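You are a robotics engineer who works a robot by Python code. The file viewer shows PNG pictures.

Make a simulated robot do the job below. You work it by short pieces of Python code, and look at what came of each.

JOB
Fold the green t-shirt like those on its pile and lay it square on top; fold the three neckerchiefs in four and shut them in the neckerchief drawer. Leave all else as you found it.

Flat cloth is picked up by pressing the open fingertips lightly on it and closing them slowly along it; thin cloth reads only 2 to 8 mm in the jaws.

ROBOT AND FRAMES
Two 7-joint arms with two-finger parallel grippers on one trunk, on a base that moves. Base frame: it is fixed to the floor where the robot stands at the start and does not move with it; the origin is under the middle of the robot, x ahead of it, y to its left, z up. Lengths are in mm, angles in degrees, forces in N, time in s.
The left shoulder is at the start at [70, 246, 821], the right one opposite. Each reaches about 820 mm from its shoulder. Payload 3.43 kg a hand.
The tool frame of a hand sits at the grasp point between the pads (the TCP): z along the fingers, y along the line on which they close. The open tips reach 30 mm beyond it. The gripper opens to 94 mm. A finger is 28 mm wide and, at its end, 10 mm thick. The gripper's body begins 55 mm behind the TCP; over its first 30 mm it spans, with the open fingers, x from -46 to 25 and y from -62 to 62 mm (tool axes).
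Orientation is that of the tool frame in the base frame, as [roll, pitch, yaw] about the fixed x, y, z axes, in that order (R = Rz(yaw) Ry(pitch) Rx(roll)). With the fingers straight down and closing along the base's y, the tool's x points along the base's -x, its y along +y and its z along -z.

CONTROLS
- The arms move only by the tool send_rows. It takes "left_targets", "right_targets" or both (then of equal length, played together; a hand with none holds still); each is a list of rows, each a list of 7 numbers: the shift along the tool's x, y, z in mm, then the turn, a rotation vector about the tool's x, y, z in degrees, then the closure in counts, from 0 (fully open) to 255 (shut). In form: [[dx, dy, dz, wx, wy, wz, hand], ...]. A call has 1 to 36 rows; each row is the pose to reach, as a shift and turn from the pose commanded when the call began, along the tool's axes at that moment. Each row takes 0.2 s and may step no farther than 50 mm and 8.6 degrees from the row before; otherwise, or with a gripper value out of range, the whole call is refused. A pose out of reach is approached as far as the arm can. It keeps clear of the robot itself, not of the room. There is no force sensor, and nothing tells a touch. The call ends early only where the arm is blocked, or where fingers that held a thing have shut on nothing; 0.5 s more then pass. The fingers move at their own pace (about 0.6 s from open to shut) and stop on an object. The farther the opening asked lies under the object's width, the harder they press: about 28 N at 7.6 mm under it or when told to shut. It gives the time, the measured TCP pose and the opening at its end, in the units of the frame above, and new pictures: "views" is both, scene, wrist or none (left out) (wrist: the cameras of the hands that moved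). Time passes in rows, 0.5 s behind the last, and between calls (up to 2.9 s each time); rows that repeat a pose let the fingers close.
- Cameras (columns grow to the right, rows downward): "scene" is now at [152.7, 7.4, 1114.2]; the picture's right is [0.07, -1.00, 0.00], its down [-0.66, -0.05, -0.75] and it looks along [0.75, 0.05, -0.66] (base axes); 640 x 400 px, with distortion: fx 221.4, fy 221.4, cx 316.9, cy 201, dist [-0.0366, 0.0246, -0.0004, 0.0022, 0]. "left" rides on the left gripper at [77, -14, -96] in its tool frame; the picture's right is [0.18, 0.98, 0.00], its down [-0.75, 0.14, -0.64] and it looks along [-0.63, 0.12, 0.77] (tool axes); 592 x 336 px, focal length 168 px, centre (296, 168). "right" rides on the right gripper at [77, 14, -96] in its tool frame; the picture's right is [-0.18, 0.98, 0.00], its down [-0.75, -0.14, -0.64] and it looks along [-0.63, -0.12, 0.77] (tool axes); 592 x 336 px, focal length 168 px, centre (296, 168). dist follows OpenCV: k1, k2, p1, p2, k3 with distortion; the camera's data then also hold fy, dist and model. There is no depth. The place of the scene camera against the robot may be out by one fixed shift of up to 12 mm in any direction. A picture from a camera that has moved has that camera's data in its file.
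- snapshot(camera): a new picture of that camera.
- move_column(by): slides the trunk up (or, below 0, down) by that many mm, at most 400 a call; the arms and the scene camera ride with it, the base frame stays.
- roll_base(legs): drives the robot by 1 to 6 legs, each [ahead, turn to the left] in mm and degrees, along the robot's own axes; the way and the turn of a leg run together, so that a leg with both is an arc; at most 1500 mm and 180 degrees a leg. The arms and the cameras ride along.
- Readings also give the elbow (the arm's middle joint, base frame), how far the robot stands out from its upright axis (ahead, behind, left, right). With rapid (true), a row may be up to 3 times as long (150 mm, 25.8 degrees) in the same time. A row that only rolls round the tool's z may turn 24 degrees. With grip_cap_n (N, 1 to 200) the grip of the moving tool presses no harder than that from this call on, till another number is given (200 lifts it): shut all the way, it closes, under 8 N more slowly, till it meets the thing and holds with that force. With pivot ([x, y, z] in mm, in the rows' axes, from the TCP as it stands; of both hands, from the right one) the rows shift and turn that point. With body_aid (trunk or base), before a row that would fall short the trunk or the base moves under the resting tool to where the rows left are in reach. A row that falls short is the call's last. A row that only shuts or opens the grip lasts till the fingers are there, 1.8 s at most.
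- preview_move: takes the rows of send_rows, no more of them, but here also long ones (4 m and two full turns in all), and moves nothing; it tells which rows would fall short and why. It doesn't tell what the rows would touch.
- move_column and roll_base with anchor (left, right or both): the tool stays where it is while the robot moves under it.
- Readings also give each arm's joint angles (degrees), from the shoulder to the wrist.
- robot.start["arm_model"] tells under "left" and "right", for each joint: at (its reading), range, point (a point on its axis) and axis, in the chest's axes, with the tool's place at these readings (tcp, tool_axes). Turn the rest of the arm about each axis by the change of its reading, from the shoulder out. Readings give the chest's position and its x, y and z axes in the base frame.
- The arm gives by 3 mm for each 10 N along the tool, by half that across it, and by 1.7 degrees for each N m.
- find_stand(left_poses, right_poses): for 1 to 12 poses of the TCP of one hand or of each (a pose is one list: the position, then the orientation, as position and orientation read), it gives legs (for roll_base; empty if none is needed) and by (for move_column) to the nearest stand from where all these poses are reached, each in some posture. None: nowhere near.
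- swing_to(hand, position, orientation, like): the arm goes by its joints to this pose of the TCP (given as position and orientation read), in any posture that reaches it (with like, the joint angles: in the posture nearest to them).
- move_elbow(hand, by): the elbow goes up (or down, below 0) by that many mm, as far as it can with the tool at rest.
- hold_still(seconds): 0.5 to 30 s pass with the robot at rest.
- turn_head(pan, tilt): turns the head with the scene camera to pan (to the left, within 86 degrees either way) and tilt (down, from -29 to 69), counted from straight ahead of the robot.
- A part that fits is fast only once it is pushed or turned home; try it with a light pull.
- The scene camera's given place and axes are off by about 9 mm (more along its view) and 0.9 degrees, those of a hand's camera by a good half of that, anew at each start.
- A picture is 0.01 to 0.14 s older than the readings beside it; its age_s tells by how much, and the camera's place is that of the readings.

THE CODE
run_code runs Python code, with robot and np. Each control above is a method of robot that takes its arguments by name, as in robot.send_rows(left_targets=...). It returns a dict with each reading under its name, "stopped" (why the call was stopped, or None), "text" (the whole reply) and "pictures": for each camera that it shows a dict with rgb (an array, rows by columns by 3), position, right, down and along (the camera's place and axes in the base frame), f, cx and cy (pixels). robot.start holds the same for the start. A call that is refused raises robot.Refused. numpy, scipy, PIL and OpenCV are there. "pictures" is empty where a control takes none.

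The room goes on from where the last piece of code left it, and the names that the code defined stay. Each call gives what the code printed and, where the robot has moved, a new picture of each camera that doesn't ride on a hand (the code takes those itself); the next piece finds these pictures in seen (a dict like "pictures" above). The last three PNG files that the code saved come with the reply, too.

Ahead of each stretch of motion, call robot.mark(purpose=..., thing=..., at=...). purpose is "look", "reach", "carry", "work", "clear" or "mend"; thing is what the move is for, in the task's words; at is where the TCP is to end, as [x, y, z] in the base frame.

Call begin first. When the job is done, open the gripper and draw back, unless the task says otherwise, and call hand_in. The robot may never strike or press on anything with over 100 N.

Request:
begin()

```text
The code runs in /workdir/runs/start0.
t: 0.0
left_position: [405.6, 121.3, 940.6]
left_orientation: [179.9, 0.0, 179.9]
left_opening: 94.0
left_joint angles: [150.4, 32.2, 67.6, 93.1, 4.8, -127.0, 100.7]
left_elbow: [208.0, 377.0, 1041.0]
right_position: [333.4, -130.4, 1012.3]
right_orientation: [179.9, 0.0, -179.9]
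right_opening: 94.0
right_joint angles: [156.3, 34.7, 76.1, 91.9, 25.9, -147.6, 121.9]
right_elbow: [179.0, -388.0, 1051.0]
trunk travel left (down, up): [-401.0, 439.0]
robot x, y, heading: [4.1, -2.8, 0.1]
stands out: [460.0, 270.0, 450.0, 460.0]
chest position: [-0.0, -0.0, 821.2]
chest axes: [[1.0, 0.0, -0.0001], [0.0, 1.0, 0.0], [0.0001, 0.0, 1.0]]
head pan, tilt: [4.1, 41.1]
at 0 s; pictures: scene
```

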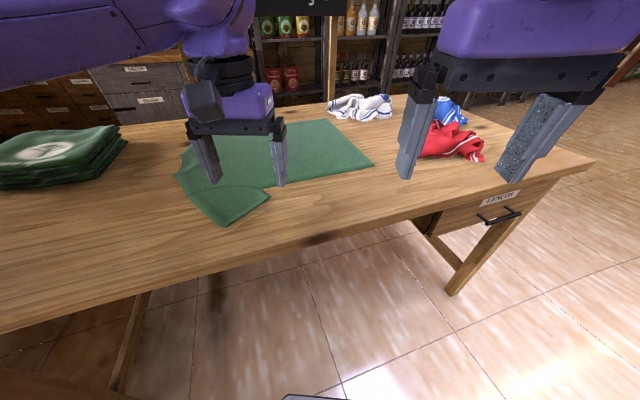

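```python
import os, json
from PIL import Image
print(robot.start.keys())
for k,v in robot.start.items():
    if k not in('pictures',): print(k, v)
P={}
for c in ['scene','left','right']:
    r=robot.snapshot(camera=c)
    p=r['pictures'][c]; P[c]=p
    print(c,{k:v for k,v in p.items() if k!='rgb'})
    im=Image.fromarray(p['rgb']); im.resize((im.width*2,im.height*2),Image.LANCZOS).save(f'{c}.png')
print(os.getcwd())
```

```text
dict_keys(['stopped', 'text', 't', 'left_position', 'left_orientation', 'left_opening', 'left_joint angles', 'left_elbow', 'right_position', 'right_orientation', 'right_opening', 'right_joint angles', 'right_elbow', 'trunk travel left (down, up)', 'robot x, y, heading', 'stands out', 'chest position', 'chest axes', 'head pan, tilt', 'pictures', 'arm_model'])
stopped None
text t: 0.0
left_position: [405.6, 121.3, 940.6]
left_orientation: [179.9, 0.0, 179.9]
left_opening: 94.0
left_joint angles: [150.4, 32.2, 67.6, 93.1, 4.8, -127.0, 100.7]
left_elbow: [208.0, 377.0, 1041.0]
right_position: [333.4, -130.4, 1012.3]
right_orientation: [179.9, 0.0, -179.9]
right_opening: 94.0
right_joint angles: [156.3, 34.7, 76.1, 91.9, 25.9, -147.6, 121.9]
right_elbow: [179.0, -388.0, 1051.0]
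trunk travel left (down, up): [-401.0, 439.0]
robot x, y, heading: [4.1, -2.8, 0.1]
stands out: [460.0, 270.0, 450.0, 460.0]
chest position: [-0.0, -0.0, 821.2]
chest axes: [[1.0, 0.0, -0.0001], [0.0, 1.0, 0.0], [0.0001, 0.0, 1.0]]
head pan, tilt: [4.1, 41.1]
t 0.0
left_position [405.6, 121.3, 940.6]
left_orientation [179.9, 0.0, 179.9]
left_opening 94.0
left_joint angles [150.4, 32.2, 67.6, 93.1, 4.8, -127.0, 100.7]
left_elbow [208.0, 377.0, 1041.0]
right_position [333.4, -130.4, 1012.3]
right_orientation [179.9, 0.0, -179.9]
right_opening 94.0
right_joint angles [156.3, 34.7, 76.1, 91.9, 25.9, -147.6, 121.9]
right_elbow [179.0, -388.0, 1051.0]
trunk travel left (down, up) [-401.0, 439.0]
robot x, y, heading [4.1, -2.8, 0.1]
stands out [460.0, 270.0, 450.0, 460.0]
chest position [-0.0, -0.0, 821.2]
chest axes [[1.0, 0.0, -0.0001], [0.0, 1.0, 0.0], [0.0001, 0.0, 1.0]]
head pan, tilt [4.1, 41.1]
arm_model {'left': {'at': [150.45, 32.23, 67.59, 93.12, 4.83, -127.01, 100.75], 'range': [[-66.0, 170.0], [-23.0, 147.0], [-147.0, 147.0], [2.0, 144.0], [-164.0, 164.0], [-164.0, 164.0], [-172.0, 172.0]], 'point': [[69.9, 177.1, 0.1], [69.9, 246.3, 0.1], [106.2, 292.6, 64.0], [207.8, 377.5, 220.3], [280.1, 305.3, 263.9], [405.4, 121.1, 309.5], [405.4, 121.2, 254.5]], 'axis': [[0.0, -1.0, 0.0], [-0.8699, 0.0, 0.4932], [-0.4172, -0.5333, -0.7359], [0.704, 0.3225, -0.6328], [-0.5513, 0.8099, -0.2005], [-0.8505, 0.1625, 0.5003], [-0.0001, -0.001, 1.0]], 'slides': [False, False, False, False, False, False, False], 'tcp': [405.4, 121.3, 119.5], 'tool_axes': [[-1.0, 0.0018, -0.0001], [0.0018, 1.0, 0.001], [0.0001, 0.001, -1.0]]}, 'right': {'at': [156.28, 34.73, 76.1, 91.93, 25.9, -147.6, 121.92], 'range': [[-66.0, 170.0], [-23.0, 147.0], [-147.0, 147.0], [2.0, 144.0], [-164.0, 164.0], [-164.0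, 164.0], [-172.0, 172.0]], 'point': [[69.9, -177.1, 0.1], [69.9, -246.3, 0.1], [98.6, -295.8, 65.4], [178.7, -387.6, 230.1], [235.1, -316.3, 293.9], [333.2, -130.6, 381.3], [333.2, -130.5, 326.3]], 'axis': [[0.0, -1.0, 0.0], [0.9156, 0.0, -0.4022], [0.3305, -0.5698, 0.7524], [-0.8337, 0.1974, 0.5158], [0.431, 0.8165, 0.3842], [0.7344, 0.4598, -0.4992], [0.0005, 0.0012, -1.0]], 'slides': [False, False, False, False, False, False, False], 'tcp': [333.3, -130.4, 191.3], 'tool_axes': [[-1.0, -0.0017, -0.0005], [-0.0017, 1.0, 0.0012], [0.0005, 0.0012, -1.0]]}}
scene {'position': array([ 152.7,    7.4, 1114.2]), 'right': array([ 0.0719, -0.9974,  0.    ]), 'down': array([-0.6555, -0.0472, -0.7537]), 'along': array([ 0.7517,  0.0542, -0.6572]), 'f': 221.4, 'cx': 316.9, 'cy': 201.0, 'fy': 221.4, 'dist': array([-0.0366,  0.0246, -0.0004,  0.0022,  0.    ]), 'model': 'radial', 'age_s': 0.051}
left {'position': array([ 327.7,  106.8, 1037.1]), 'right': array([-0.1823,  0.9832,  0.0011]), 'down': array([0.7542, 0.1392, 0.6418]), 'along': array([ 0.6309,  0.1179, -0.7669]), 'f': 167.9, 'cx': 296.0, 'cy': 168.0, 'age_s': 0.035}
right {'position': array([ 255.9, -116.7, 1107.7]), 'right': array([0.1825, 0.9832, 0.0013]), 'down': array([ 0.7539, -0.1408,  0.6418]), 'along': array([ 0.6312, -0.1161, -0.7669]), 'f': 167.9, 'cx': 296.0, 'cy': 168.0, 'age_s': 0.028}
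/workdir/runs/start0
at 0 s; pictures: scene.png, left.png, right.png
```

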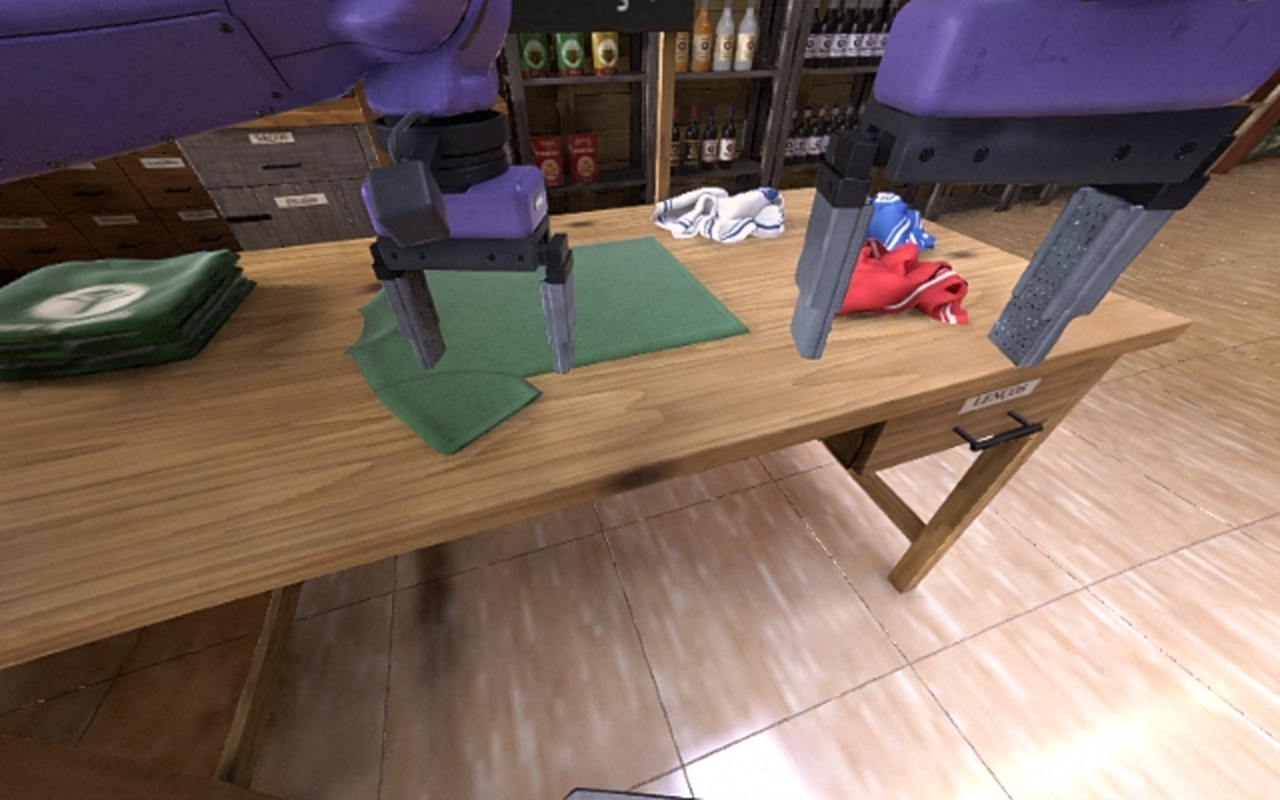

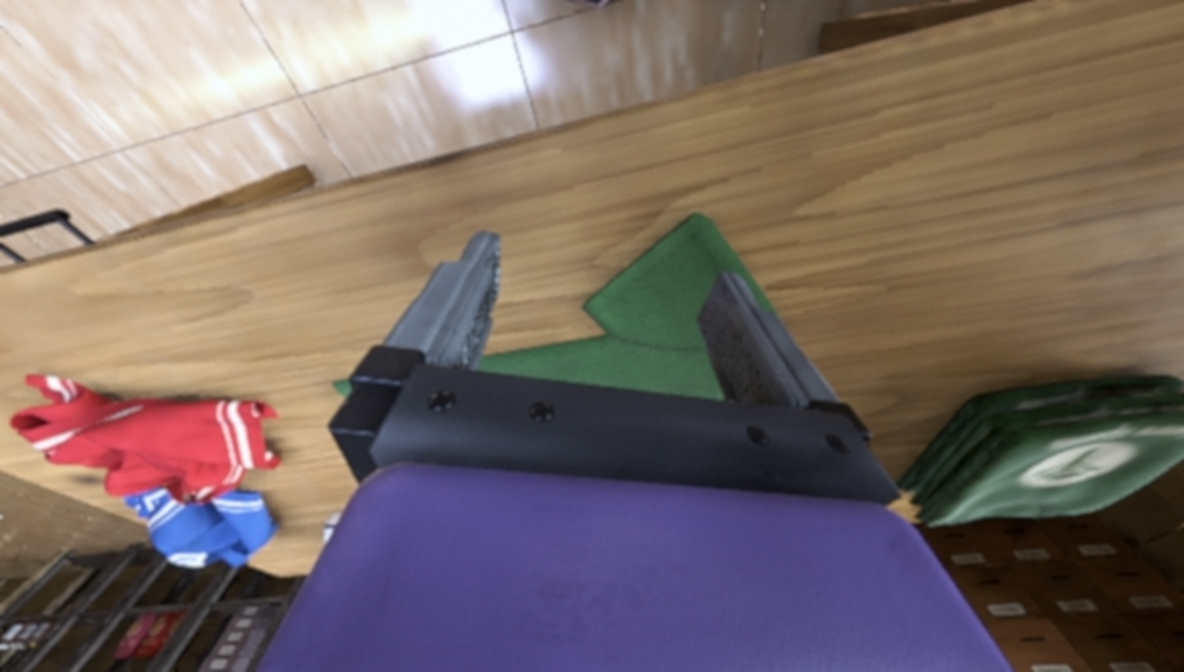

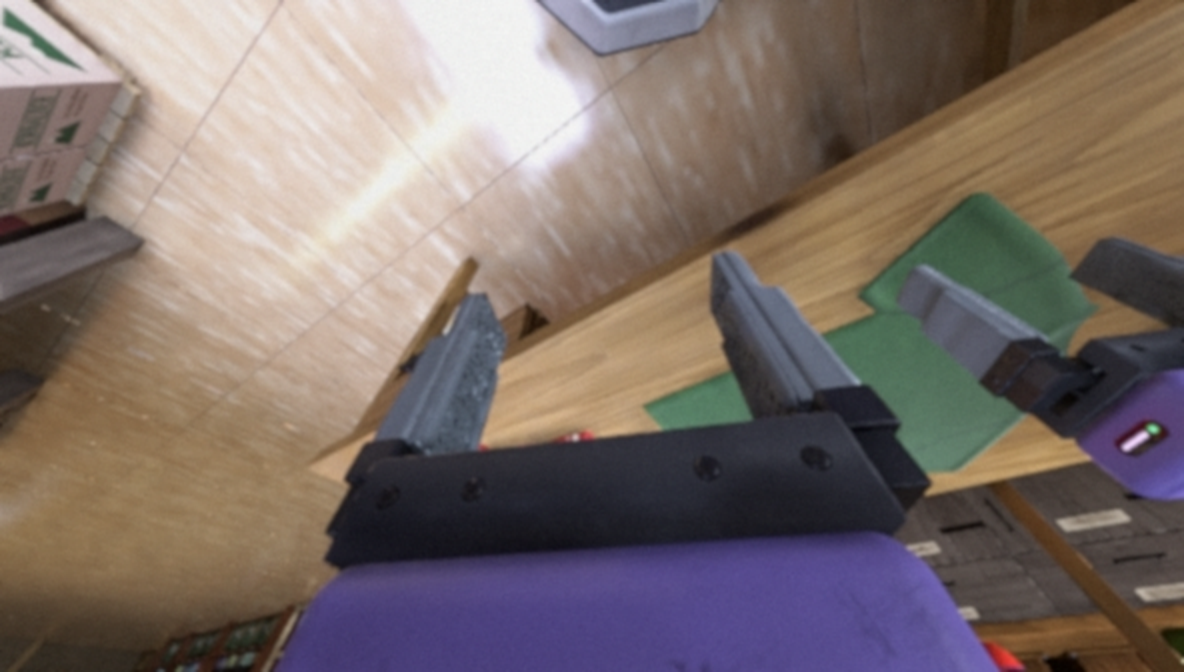

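```python
import cv2
from scipy.spatial.transform import Rotation as Rot
np.set_printoptions(precision=1,suppress=True,linewidth=160)
def camK(p):
    K=np.array([[p['f'],0,p['cx']],[0,p.get('fy',p['f']),p['cy']],[0,0,1.]])
    d=np.array(p.get('dist',np.zeros(5)),float)
    return K,d
def camR(p):
    R=np.array([p['right'],p['down'],p['along']],float)
    U,S,Vt=np.linalg.svd(R); return U@Vt
def ray(p,uv):
    K,d=camK(p)
    n=cv2.undistortPointsIter(np.array([[uv]],float),K,d,None,None,(3,50,1e-9))[0,0]
    v=camR(p).T@np.array([n[0],n[1],1]); return np.array(p['position'],float),v/np.linalg.norm(v)
def onz(p,uv,z):
    o,v=ray(p,uv); return o+v*(z-o[2])/v[2]
def proj(p,X):
    X=np.asarray(X,float).reshape(-1,3)
    K,d=camK(p); c=(X-p['position'])@camR(p).T
    zz=np.where(c[:,2]>1e-3,c[:,2],np.nan)
    x=c[:,0]/zz;y=c[:,1]/zz;r2=x*x+y*y
    k=1+d[0]*r2+d[1]*r2**2+d[4]*r2**3
    xd=x*k+2*d[2]*x*y+d[3]*(r2+2*x*x); yd=y*k+d[2]*(r2+2*y*y)+2*d[3]*x*y
    return np.stack([K[0,0]*xd+K[0,2],K[1,1]*yd+K[1,2]],1)
def tri(obs):
    A=np.zeros((3,3));b=np.zeros(3)
    for p,uv in obs:
        o,v=ray(p,uv);M=np.eye(3)-np.outer(v,v);A+=M;b+=M@o
    X=np.linalg.solve(A,b)
    return X,[np.round(proj(p,X)[0]-uv,1) for p,uv in obs]
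S,L,R_=P['scene'],P['left'],P['right']
pts={'tip':[(224,227.5),(349,106),(490,96.5)],'und':[(270.5,196.5),(291.5,152.5),(430,147.5)],'hem':[(374,165.5),(166.5,192.5),(322,203)]}
for k,(a,b,c) in pts.items():
    print(k,tri([(S,a),(L,b),(R_,c)]),tri([(L,b),(R_,c)]))
```

```text
tip (array([396.6, 185.7, 823.4]), [array([1.3, 2.6]), array([-2.8,  4.5]), array([ 5.4, -2. ])]) (array([398.2, 189.5, 813.8]), [array([-2.2,  3.5]), array([ 2.1, -3.2])])
und (array([490.7, 126.1, 815.3]), [array([0.9, 3.6]), array([-2.2,  5.3]), array([ 3.1, -1.4])]) (array([494.9, 128.5, 803.6]), [array([-1. ,  3.4]), array([ 0.2, -2.9])])
hem (array([ 640.2, -108.5,  808.1]), [array([2.2, 2.7]), array([-0.5,  3.9]), array([ 1.7, -0.7])]) (array([ 643.8, -113.5,  801.2]), [array([-0.6,  2.2]), array([-0.3, -1.6])])
at 0 s; pictures: none, as the robot has not moved
```

```python
from PIL import ImageDraw
def ortho(p,z,xr,yr,s=1.0,grid=100,name=None,ret=False,marks=None):
    # picture: up = +x, left = +y ; s px per mm
    H=int((xr[1]-xr[0])*s);W=int((yr[1]-yr[0])*s)
    xs=xr[1]-(np.arange(H)+.5)/s; ys=yr[1]-(np.arange(W)+.5)/s
    X,Y=np.meshgrid(xs,ys,indexing='ij')
    uv=proj(p,np.stack([X,Y,np.full_like(X,z)],-1)).reshape(H,W,2)
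    uv=np.nan_to_num(uv,nan=-99).astype(np.float32)
    img=cv2.remap(p['rgb'],uv[...,0],uv[...,1],cv2.INTER_CUBIC)
    im=Image.fromarray(img); d=ImageDraw.Draw(im,'RGBA')
    if grid:
        for x in np.arange(np.ceil(xr[0]/grid)*grid,xr[1],grid):
            r=(xr[1]-x)*s; d.line([(0,r),(W,r)],fill=(255,255,255,70)); d.text((2,r),str(int(x)),fill=(255,255,0,255))
        for y in np.arange(np.ceil(yr[0]/grid)*grid,yr[1],grid):
            c=(yr[1]-y)*s; d.line([(c,0),(c,H)],fill=(255,255,255,70)); d.text((c+2,2),str(int(y)),fill=(255,255,0,255))
    if name: im.save(name)
    return img if ret else None
ortho(S,808,(0,1400),(-900,900),0.7,name='o.png')
ortho(L,808,(0,1400),(-900,900),0.7,name='o2.png')
```

```text
at 0 s; pictures: o.png, o2.png
```

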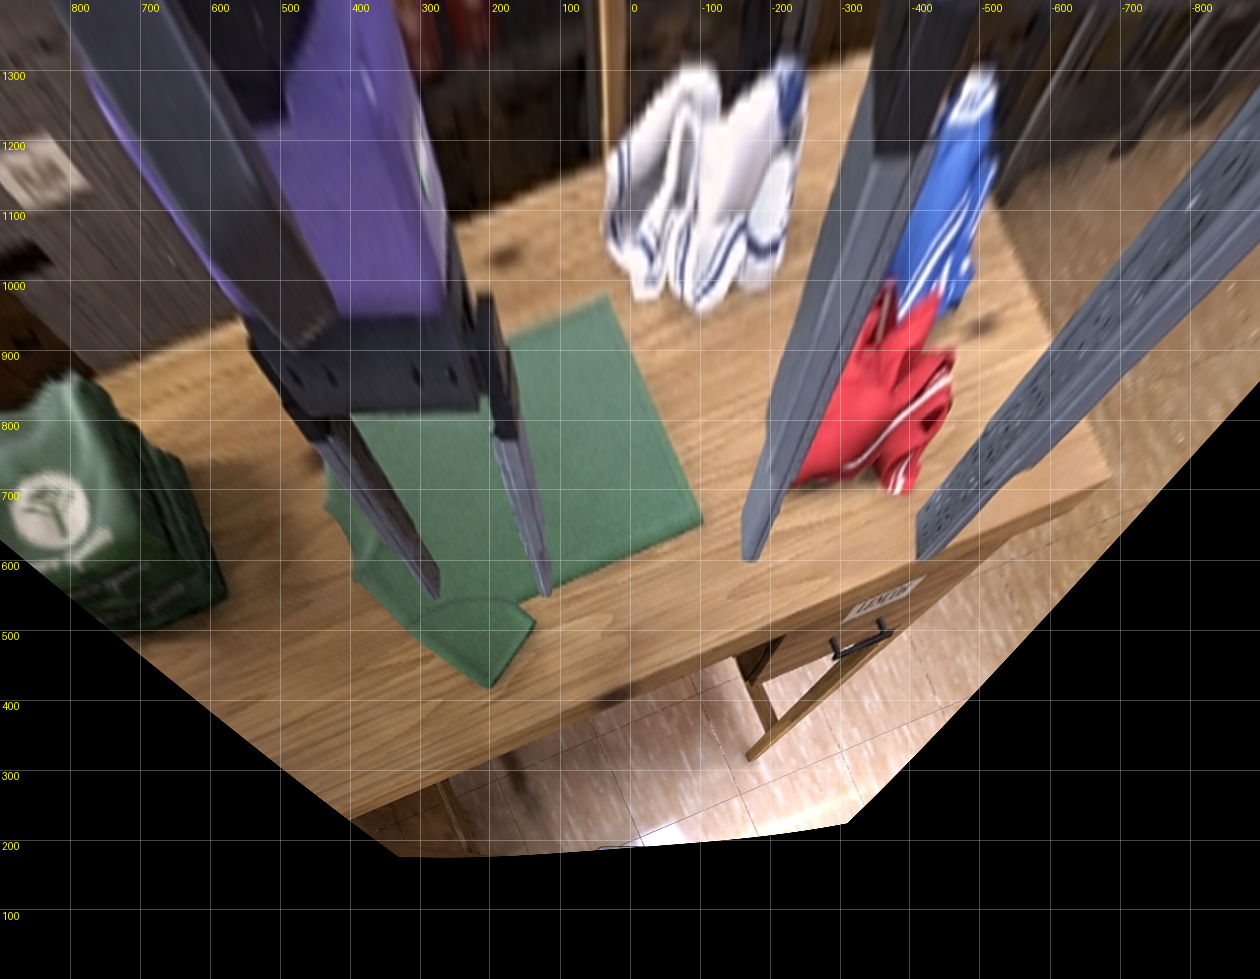

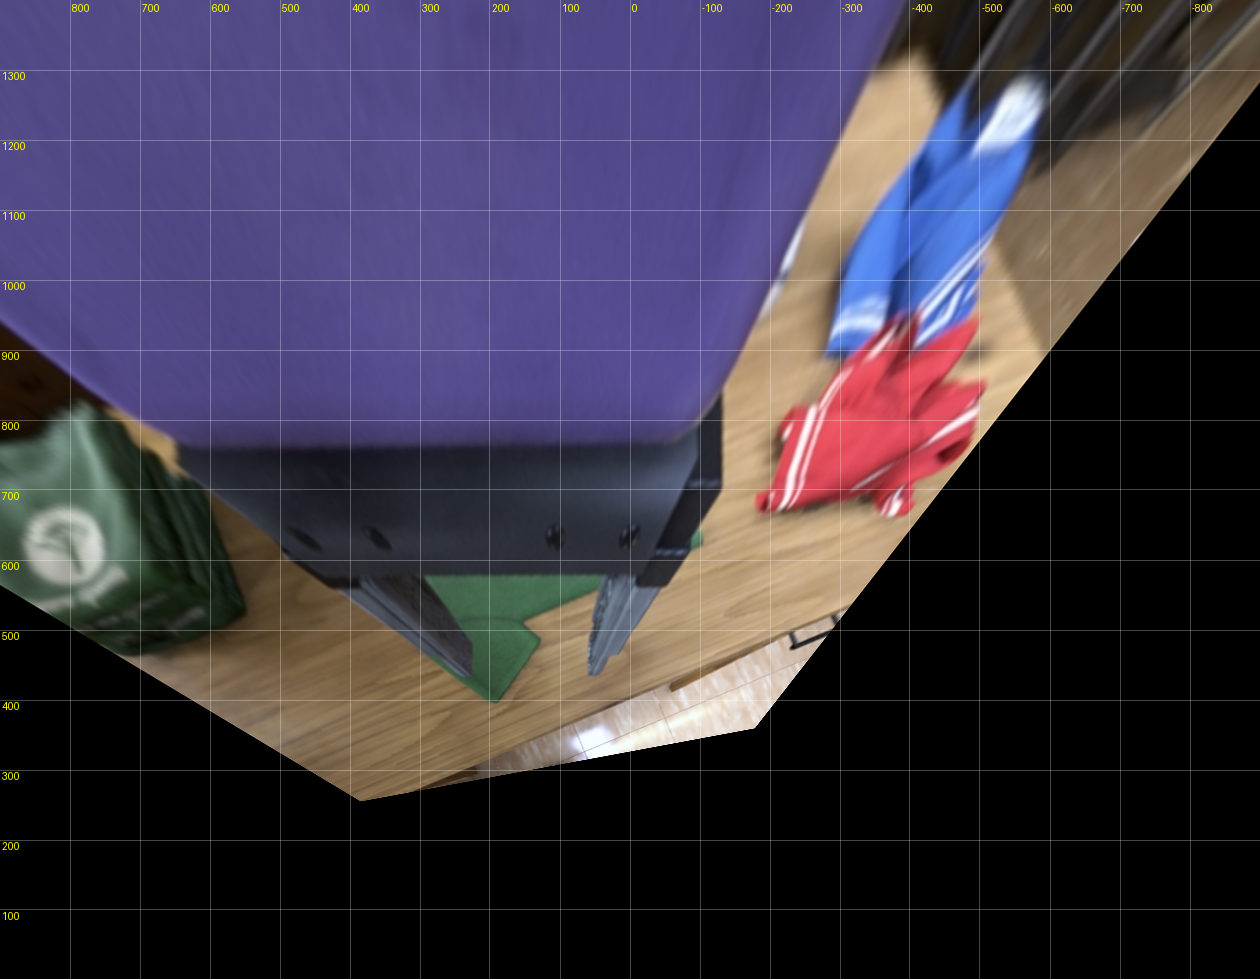

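```python
th=np.radians(23.5); n=np.array([np.cos(th),np.sin(th),0]); vv=np.array([-np.sin(th),np.cos(th),0])
def uvz(X): return np.array([X@n,X@vv,X[2]])
print('right foot',uvz(onz(S,(450,295),0)))
for z in (0,100,150,200,300):
    print(z,'left rail',uvz(onz(S,(143,295),z)),uvz(onz(S,(116,388),z)),'base',onz(S,(290,395),z),onz(S,(348,399),z),onz(R_,(300,27),z),onz(R_,(350,14),z))
print(uvz(onz(S,(0,368),500)),uvz(onz(S,(140,398),0)))
im=Image.fromarray(S['rgb']).crop((400,150,600,310)).resize((1200,960),Image.BICUBIC); im.save('a.png')
im=Image.fromarray(S['rgb']).crop((0,60,200,210)).resize((1200,900),Image.BICUBIC); im.save('b.png')
```

```text
right foot [ 419.9 -881.6    0. ]
0 left rail [946.3 625.9   0. ] [563.2 630.3   0. ] base [286.6 122.3   0. ] [291.8 -99.6   0. ] [258. -95.   0.] [254.6 152.4   0. ]
100 left rail [874.2 564.9 100. ] [525.5 568.9 100. ] base [274.6 112.  100. ] [279.3 -90.  100. ] [257.8 -97.  100. ] [254.7 128.1 100. ]
150 left rail [838.1 534.4 150. ] [506.6 538.1 150. ] base [268.5 106.9 150. ] [273.1 -85.2 150. ] [257.7 -98.  150. ] [254.8 116.  150. ]
200 left rail [802.1 503.9 200. ] [487.8 507.4 200. ] base [262.5 101.7 200. ] [266.8 -80.4 200. ] [257.6 -99.  200. ] [254.8 103.8 200. ]
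300 left rail [730.  442.8 300. ] [450.1 446.  300. ] base [250.5  91.4 300. ] [254.3 -70.8 300. ] [ 257.4 -100.9  300. ] [255.   79.5 300. ]
[510.8 560.3 500. ] [497.3 536.6   0. ]
at 0 s; pictures: a.png, b.png
```

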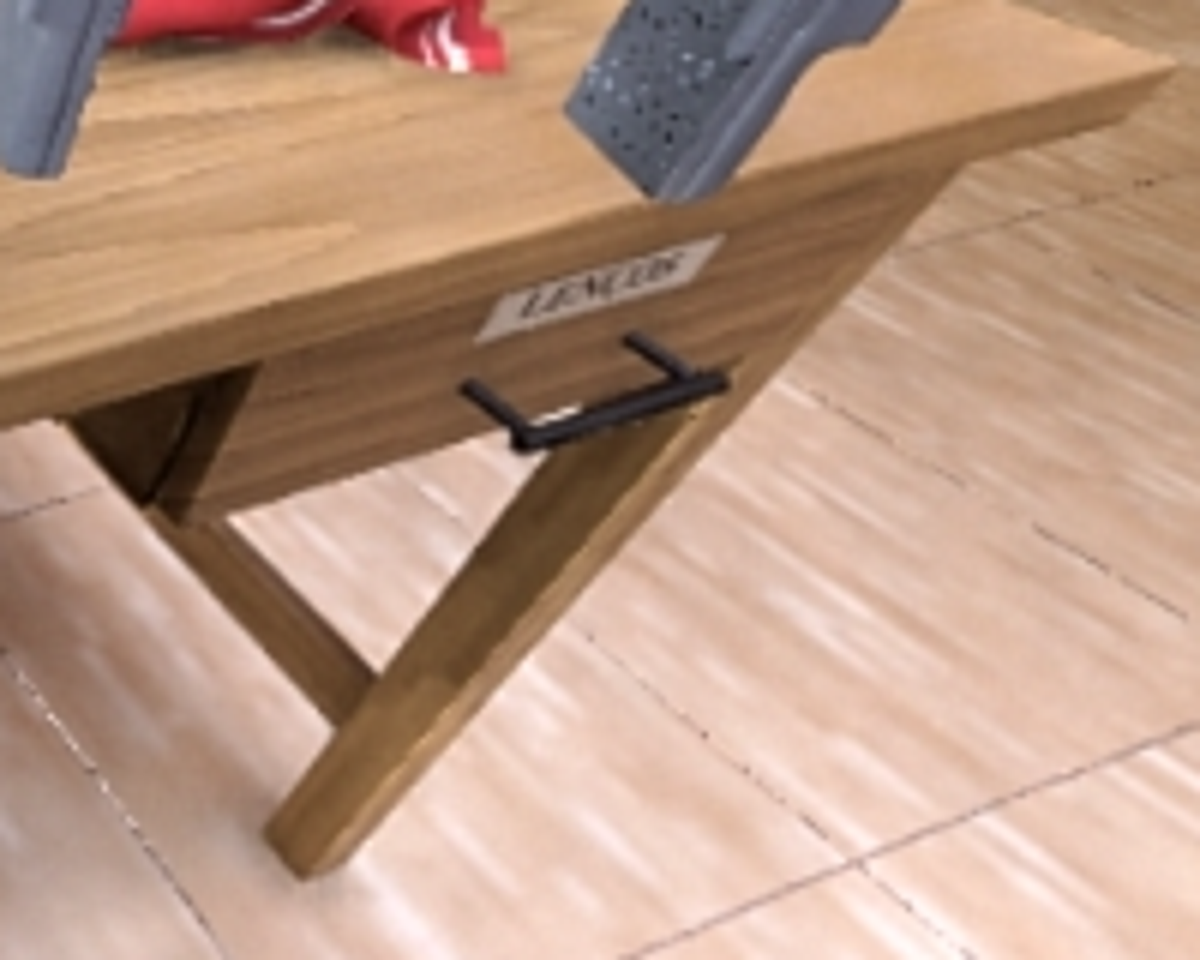

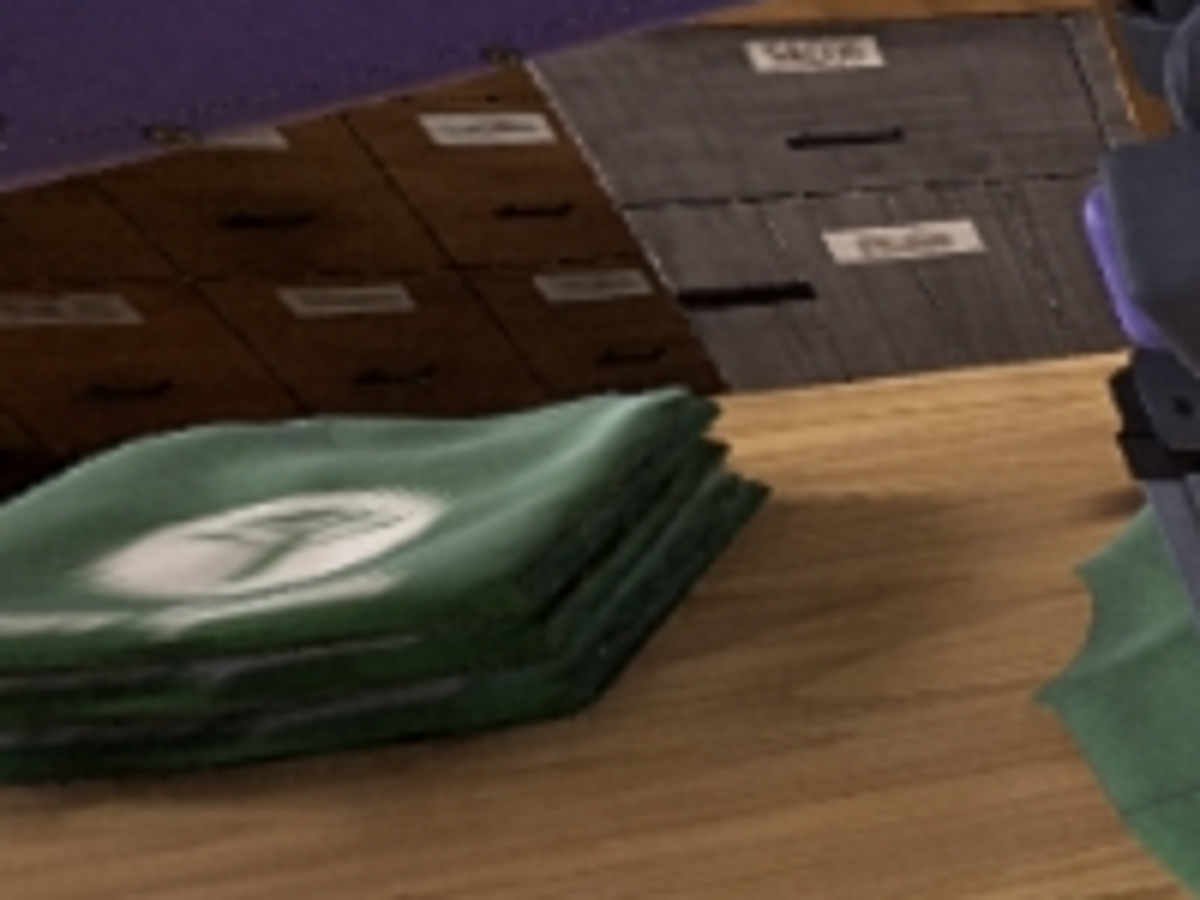

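```python
TH=np.radians(23.5)
def Rz(a): return Rot.from_euler('z',a,degrees=True).as_matrix()
def Ry(a): return Rot.from_euler('y',a,degrees=True).as_matrix()
def Rx(a): return Rot.from_euler('x',a,degrees=True).as_matrix()
TB=Rz(23.5)   # table frame -> base frame
RD=np.diag([-1.,1,-1])
ST={}; CMD={}; LOG=[]
def upd(r):
    for k,v in r.items():
        if k not in('pictures','text'): ST[k]=v
    return r
upd(robot.start)
def meas(h):
    return TB.T@np.array(ST[h+'_position'],float), TB.T@Rot.from_euler('xyz',ST[h+'_orientation'],degrees=True).as_matrix()
def sync(hs=('left','right')):
    for h in hs:
        p,R=meas(h); c=CMD[h][2] if h in CMD else 0
        CMD[h]=(p,R,c)
sync()
def tcam(p):
    q=dict(p)
    for k in('position','right','down','along'): q[k]=TB.T@np.array(p[k],float)
    return q
def status():
    for h in('left','right'):
        p,R=meas(h); print(h,'pos',p,'cmd',CMD[h][0],'z-axis',np.round(R[:,2],2).tolist(),'y-axis',np.round(R[:,1],2).tolist(),'open',ST[h+'_opening'],'elbow',TB.T@np.array(ST[h+'_elbow']),'q',ST[h+'_joint angles'])
    x,y,hd=ST['robot x, y, heading']; print('t',ST['t'],'robot',(TB.T@np.array([x,y,0]))[:2],round(hd-23.5,1),'chest z',ST['chest position'][2],'out',ST['stands out'],'stopped',ST['stopped'])
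def mark(purpose,thing,at): robot.mark(purpose=purpose,thing=thing,at=[float(a) for a in TB@np.array(at,float)])
def op2c(o): return float(np.clip(255*(1-o/94.),0,255))
def torows(h,poses):
    p0,R0,_=CMD[h]
    return [[*map(float,R0.T@(p-p0)),*map(float,Rot.from_matrix(R0.T@R).as_rotvec(degrees=True)),float(c)] for p,R,c in poses]
def slerp(R0,R1,s): return R0@Rot.from_rotvec(Rot.from_matrix(R0.T@R1).as_rotvec()*s).as_matrix()
def ang(R0,R1): return np.degrees(Rot.from_matrix(R0.T@R1).magnitude())
def seg(a,b,n,ease=False):
    out=[]
    for i in range(1,n+1):
        s=i/n
        if ease: s=0.5*s+0.5*(0.5-0.5*np.cos(np.pi*s))
        out.append((a[0]+(b[0]-a[0])*s,slerp(a[1],b[1],s),a[2]+(b[2]-a[2])*s))
    return out
def nrows(a,b,v=40,w=7.5): return max(1,int(np.ceil(max(np.linalg.norm(b[0]-a[0])/v,ang(a[1],b[1])/w)-1e-6)))
def W(p,R,c): return (np.array(p,float),np.array(R,float),float(c))
def path(wl=None,wr=None,v=40,w=7.5,start=None):
    # waypoint lists (equal length if both); v may be a list per leg
    ws={h:x for h,x in(('left',wl),('right',wr)) if x}
    cur={h:(start[h] if start else CMD[h]) for h in ws}; out={h:[] for h in ws}
    for i in range(len(next(iter(ws.values())))):
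        vi=v[i] if isinstance(v,(list,tuple)) else v
        n=max(nrows(cur[h],ws[h][i],vi,w) for h in ws) if vi>0 else int(-vi)
        for h in ws: out[h]+=seg(cur[h],ws[h][i],n); cur[h]=ws[h][i]
    return out
def play(tr,views=None,**kw):
    n=len(next(iter(tr.values()))); k=int(np.ceil(n/36)); m=int(np.ceil(n/k))
    for i in range(0,n,m):
        args={h+'_targets':torows(h,tr[h][i:i+m]) for h in tr}
        if views and i+m>=n: args['views']=views
        r=upd(robot.send_rows(**args,**kw)); LOG.append(r['text'])
        for h in tr: CMD[h]=tr[h][i:i+m][-1]
        if r['stopped']:
            print('STOPPED',r['stopped']); print(r['text']); sync(tuple(tr)); return r
    return r
def prev(tr):
    n=len(next(iter(tr.values()))); idx=np.unique(np.linspace(0,n-1,min(n,36)).round().astype(int))
    r=robot.preview_move(**{h+'_targets':torows(h,[tr[h][i] for i in idx]) for h in tr}); return r['text']
def snap(c): return tcam(robot.snapshot(camera=c)['pictures'][c])
def show(p,name,k=2,box=None,flip=False):
    im=Image.fromarray(p['rgb'])
    if box: im=im.crop(box)
    im=im.resize((int(im.width*k),int(im.height*k)),Image.BICUBIC)
    if flip: im=im.rotate(180)
    im.save(name)
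S0,L0,R0=tcam(S),tcam(L),tcam(R_)
robot.mark(purpose='look',thing='table with t-shirt, pile and neckerchiefs',at=[405.6,121.3,1270])
r=upd(robot.move_column(by=330)); print(r['text']); sync()
tr=path([W(TB.T@[330,340,1200],TB.T@RD,0)],[W(TB.T@[330,-340,1200],TB.T@RD,0)])
print(prev(tr))
```

```text
t: 4.5
left_position: [405.8, 121.4, 1269.5]
left_orientation: [-180.0, 0.0, 179.9]
left_opening: 94.0
left_joint angles: [150.3, 32.4, 67.6, 93.4, 4.6, -126.7, 100.7]
left_elbow: [208.0, 378.0, 1371.0]
right_position: [333.5, -130.5, 1341.4]
right_orientation: [180.0, 0.0, -179.9]
right_opening: 94.0
right_joint angles: [156.1, 34.9, 76.3, 92.2, 25.7, -147.5, 121.9]
right_elbow: [179.0, -388.0, 1381.0]
trunk travel left (down, up): [-731.0, 109.0]
robot x, y, heading: [4.1, -2.8, 0.1]
stands out: [460.0, 270.0, 450.0, 460.0]
chest position: [0.1, 0.0, 1151.5]
chest axes: [[1.0, 0.0, -0.0001], [0.0, 1.0, 0.0], [0.0001, 0.0, 1.0]]
head pan, tilt: [4.1, 41.1]
every row is in reach
at 5 s; pictures: scene
```

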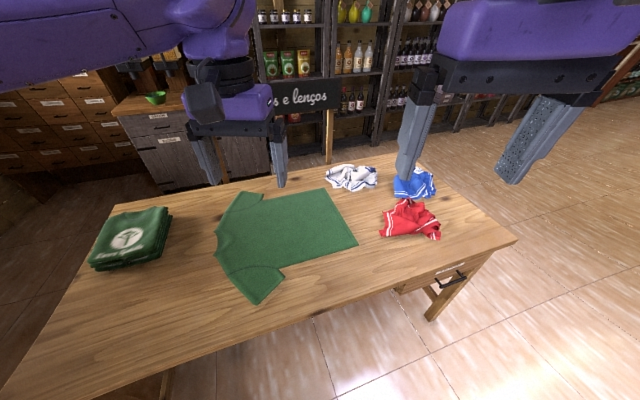

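```python
S1=snap('scene'); L1=snap('left'); R1=snap('right')
show(S1,'a.png',4,(60,130,380,330))
show(S1,'b.png',4,(300,130,560,330))
ortho(S1,808,(300,1200),(-1050,750),0.8,name='o.png')
```

```text
at 5 s; pictures: a.png, b.png, o.png
```

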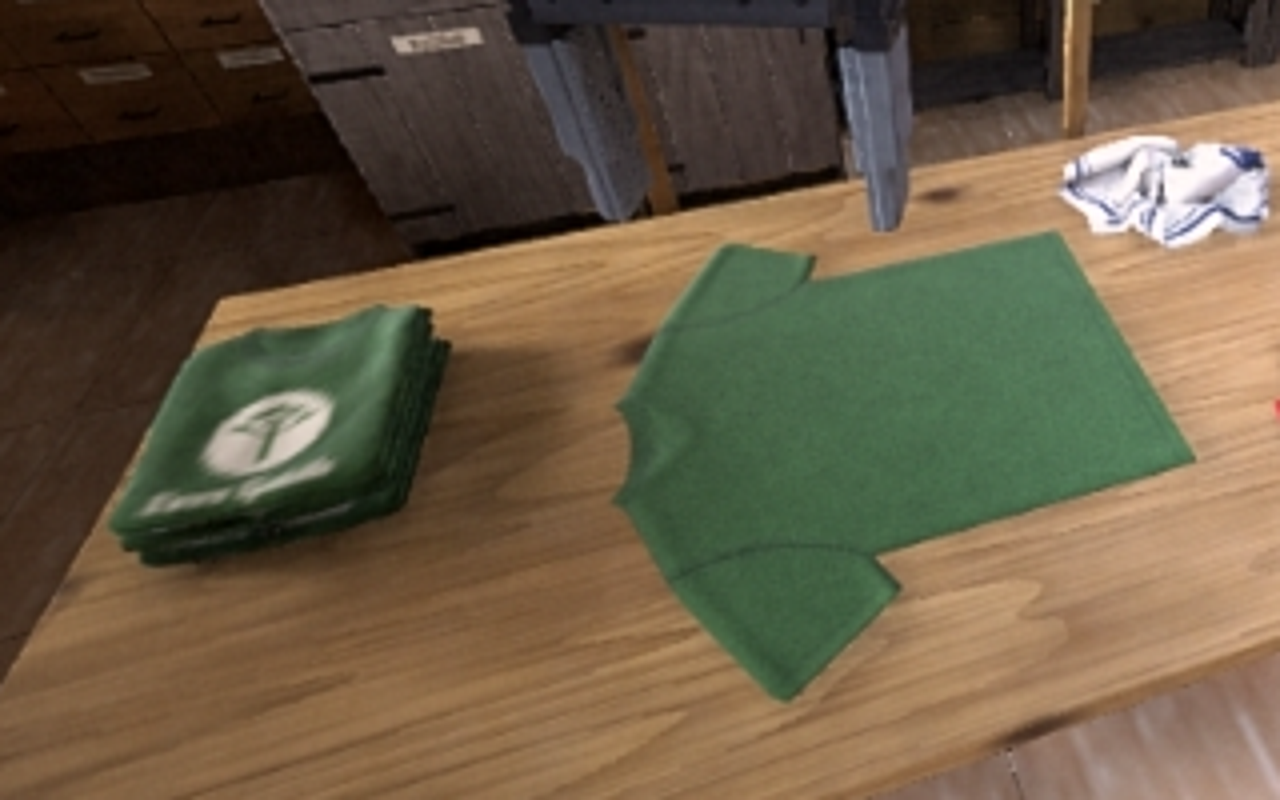

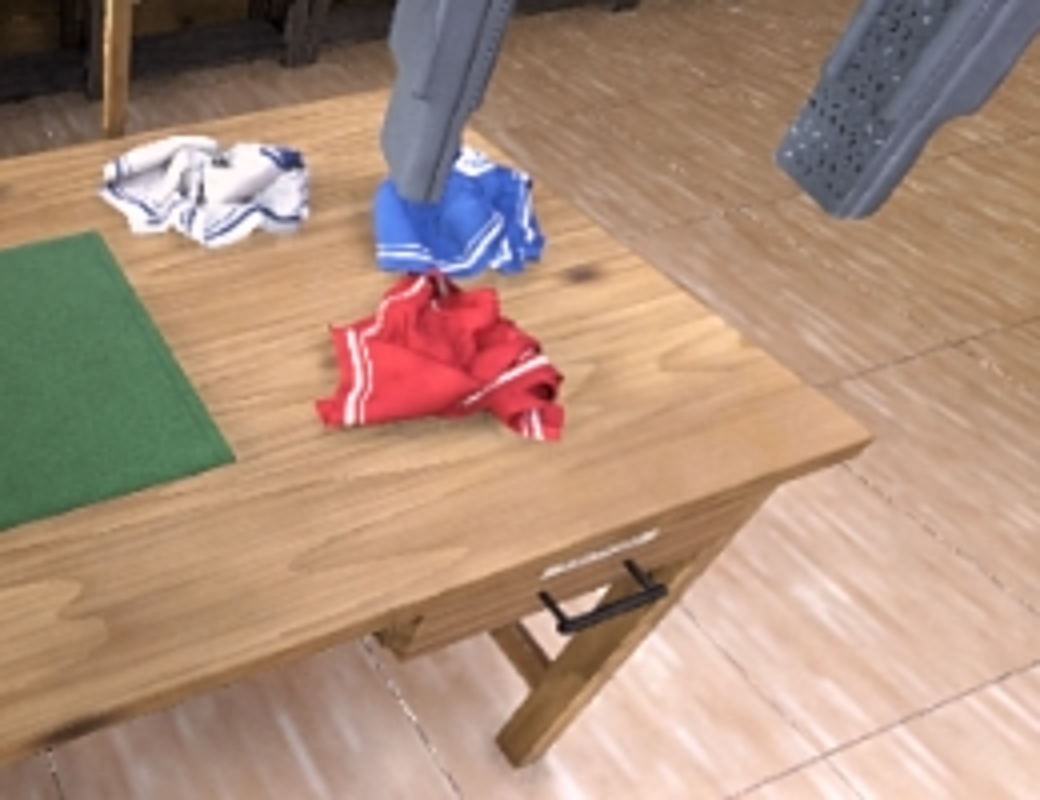

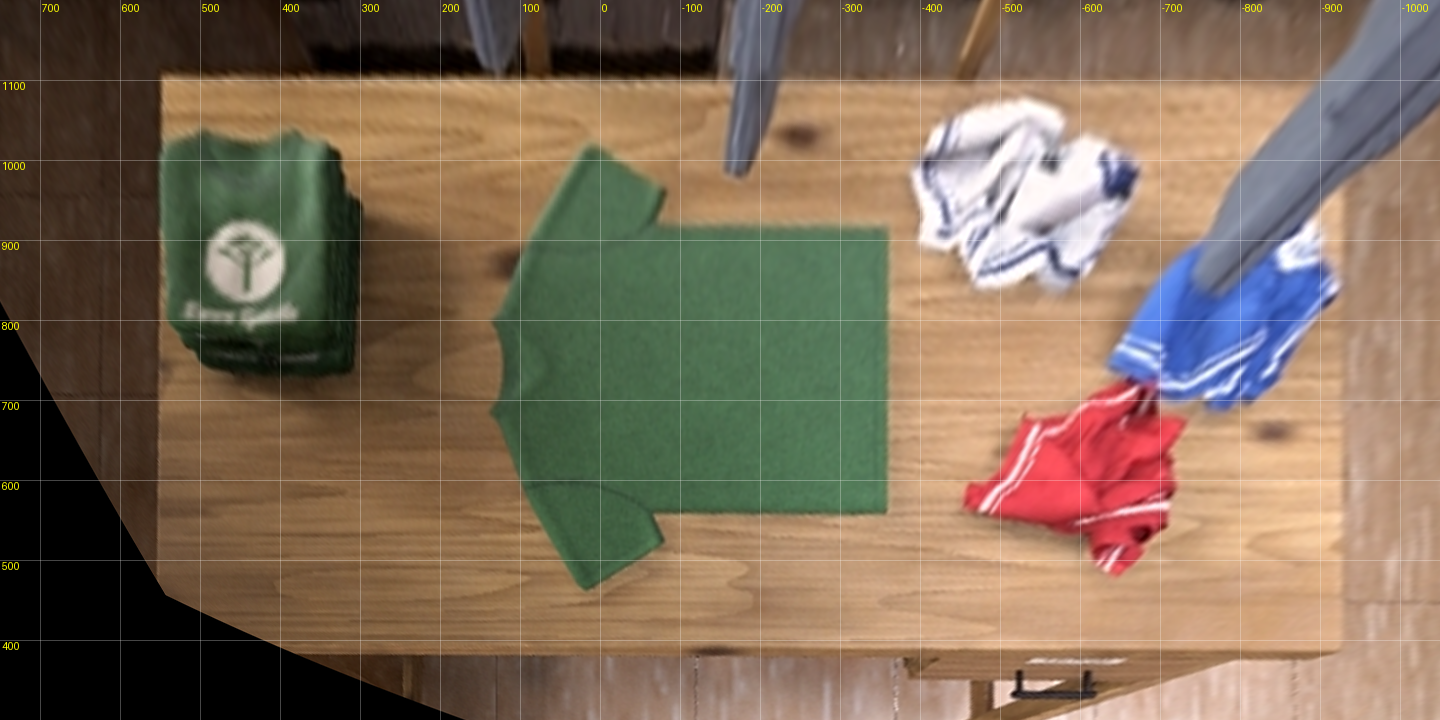

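```python
robot.mark(purpose='look',thing='green t-shirt and table edge',at=[405.8,121.4,1269.5])
r=upd(robot.turn_head(pan=0,tilt=60)); sync()
S2=tcam(r['pictures']['scene']); print({k:v for k,v in S2.items() if k!='rgb'})
show(S2,'a.png',2)
show(L1,'b.png',2,flip=True)
```

```text
{'position': array([ 118.7,  -51.5, 1414.4]), 'right': array([-0.4, -0.9,  0. ]), 'down': array([-0.8,  0.3, -0.5]), 'along': array([ 0.5, -0.2, -0.9]), 'f': 221.4, 'cx': 316.9, 'cy': 201.0, 'fy': 221.4, 'dist': array([-0.,  0., -0.,  0.,  0.]), 'model': 'radial', 'age_s': 0.039}
at 6 s; pictures: scene, a.png, b.png
```

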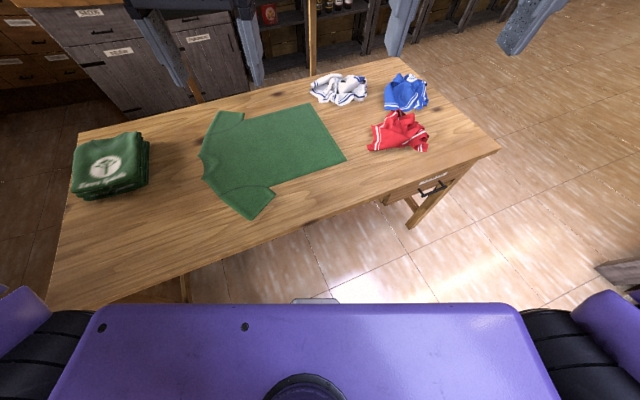

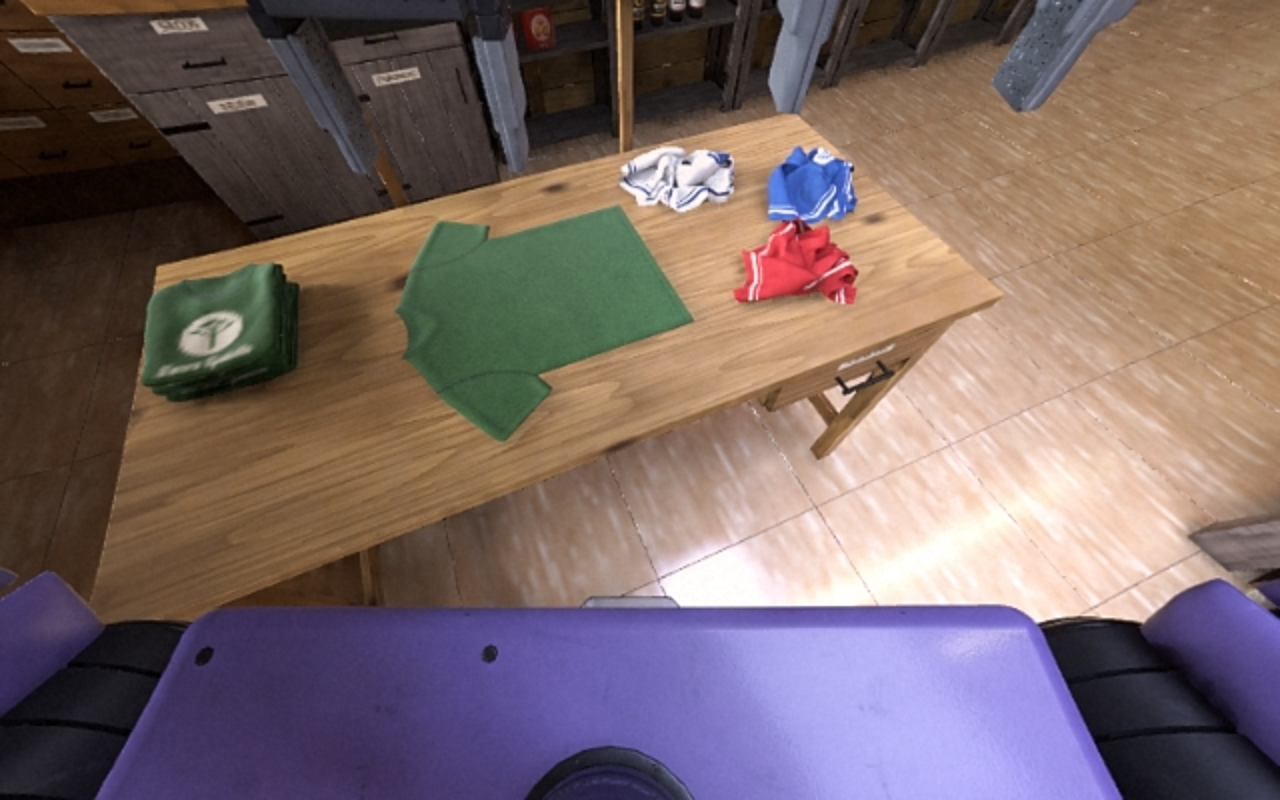

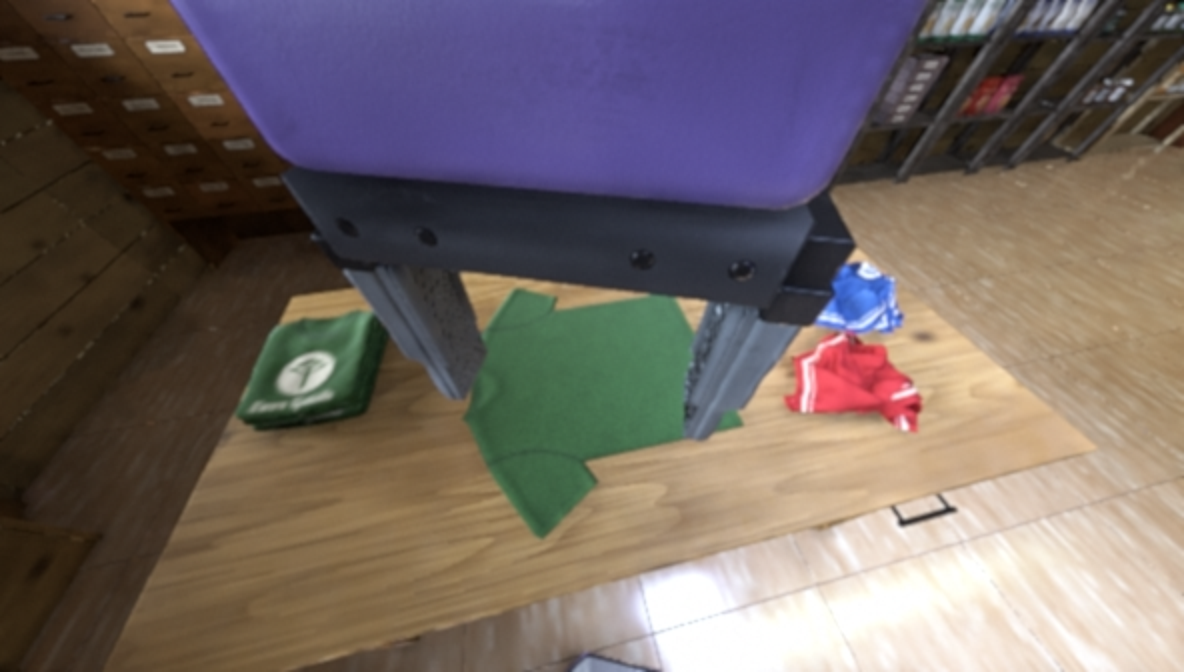

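```python
np.set_printoptions(precision=2,suppress=True,linewidth=160)
def toolcam(p,h):
    t,R=meas(h); return R.T@(p['position']-t), camR(p)@R
for h,p in(('left',L1),('right',R1)):
    p=snap(h)
    print(h,toolcam(p,h))
    t,R=meas(h)
    im=Image.fromarray(p['rgb']).crop((150,90,450,260)).resize((1500,850),Image.BICUBIC); d=ImageDraw.Draw(im)
    for s in(-1,1):
        q=np.array([[x,s*y,z] for x,y,z in[(-14,47,30),(14,47,30),(14,57,30),(-14,57,30),(-14,47,30),(-14,47,-30),(14,47,-30),(14,47,30)]])
        uv=(proj(p,q@R.T+t)+.5-[150,90])*5; d.line([tuple(a) for a in uv],fill=(255,0,0))
    im.save(h+'.png')
a=[ortho(p,808,(350,1150),(-950,600),0.45,ret=True) for p in(S1,S2,L1,R1)]
Image.fromarray(np.vstack([np.hstack(a[:2]),np.hstack(a[2:])])).save('o.png')
```

```text
left (array([ 77.87, -14.64, -96.4 ]), array([[ 0.18,  0.98, -0.  ],
       [-0.75,  0.14, -0.64],
       [-0.63,  0.12,  0.77]]))
right (array([ 77.38,  14.  , -95.38]), array([[-0.18,  0.98,  0.  ],
       [-0.75, -0.14, -0.64],
       [-0.63, -0.12,  0.77]]))
at 6 s; pictures: left.png, right.png, o.png
```

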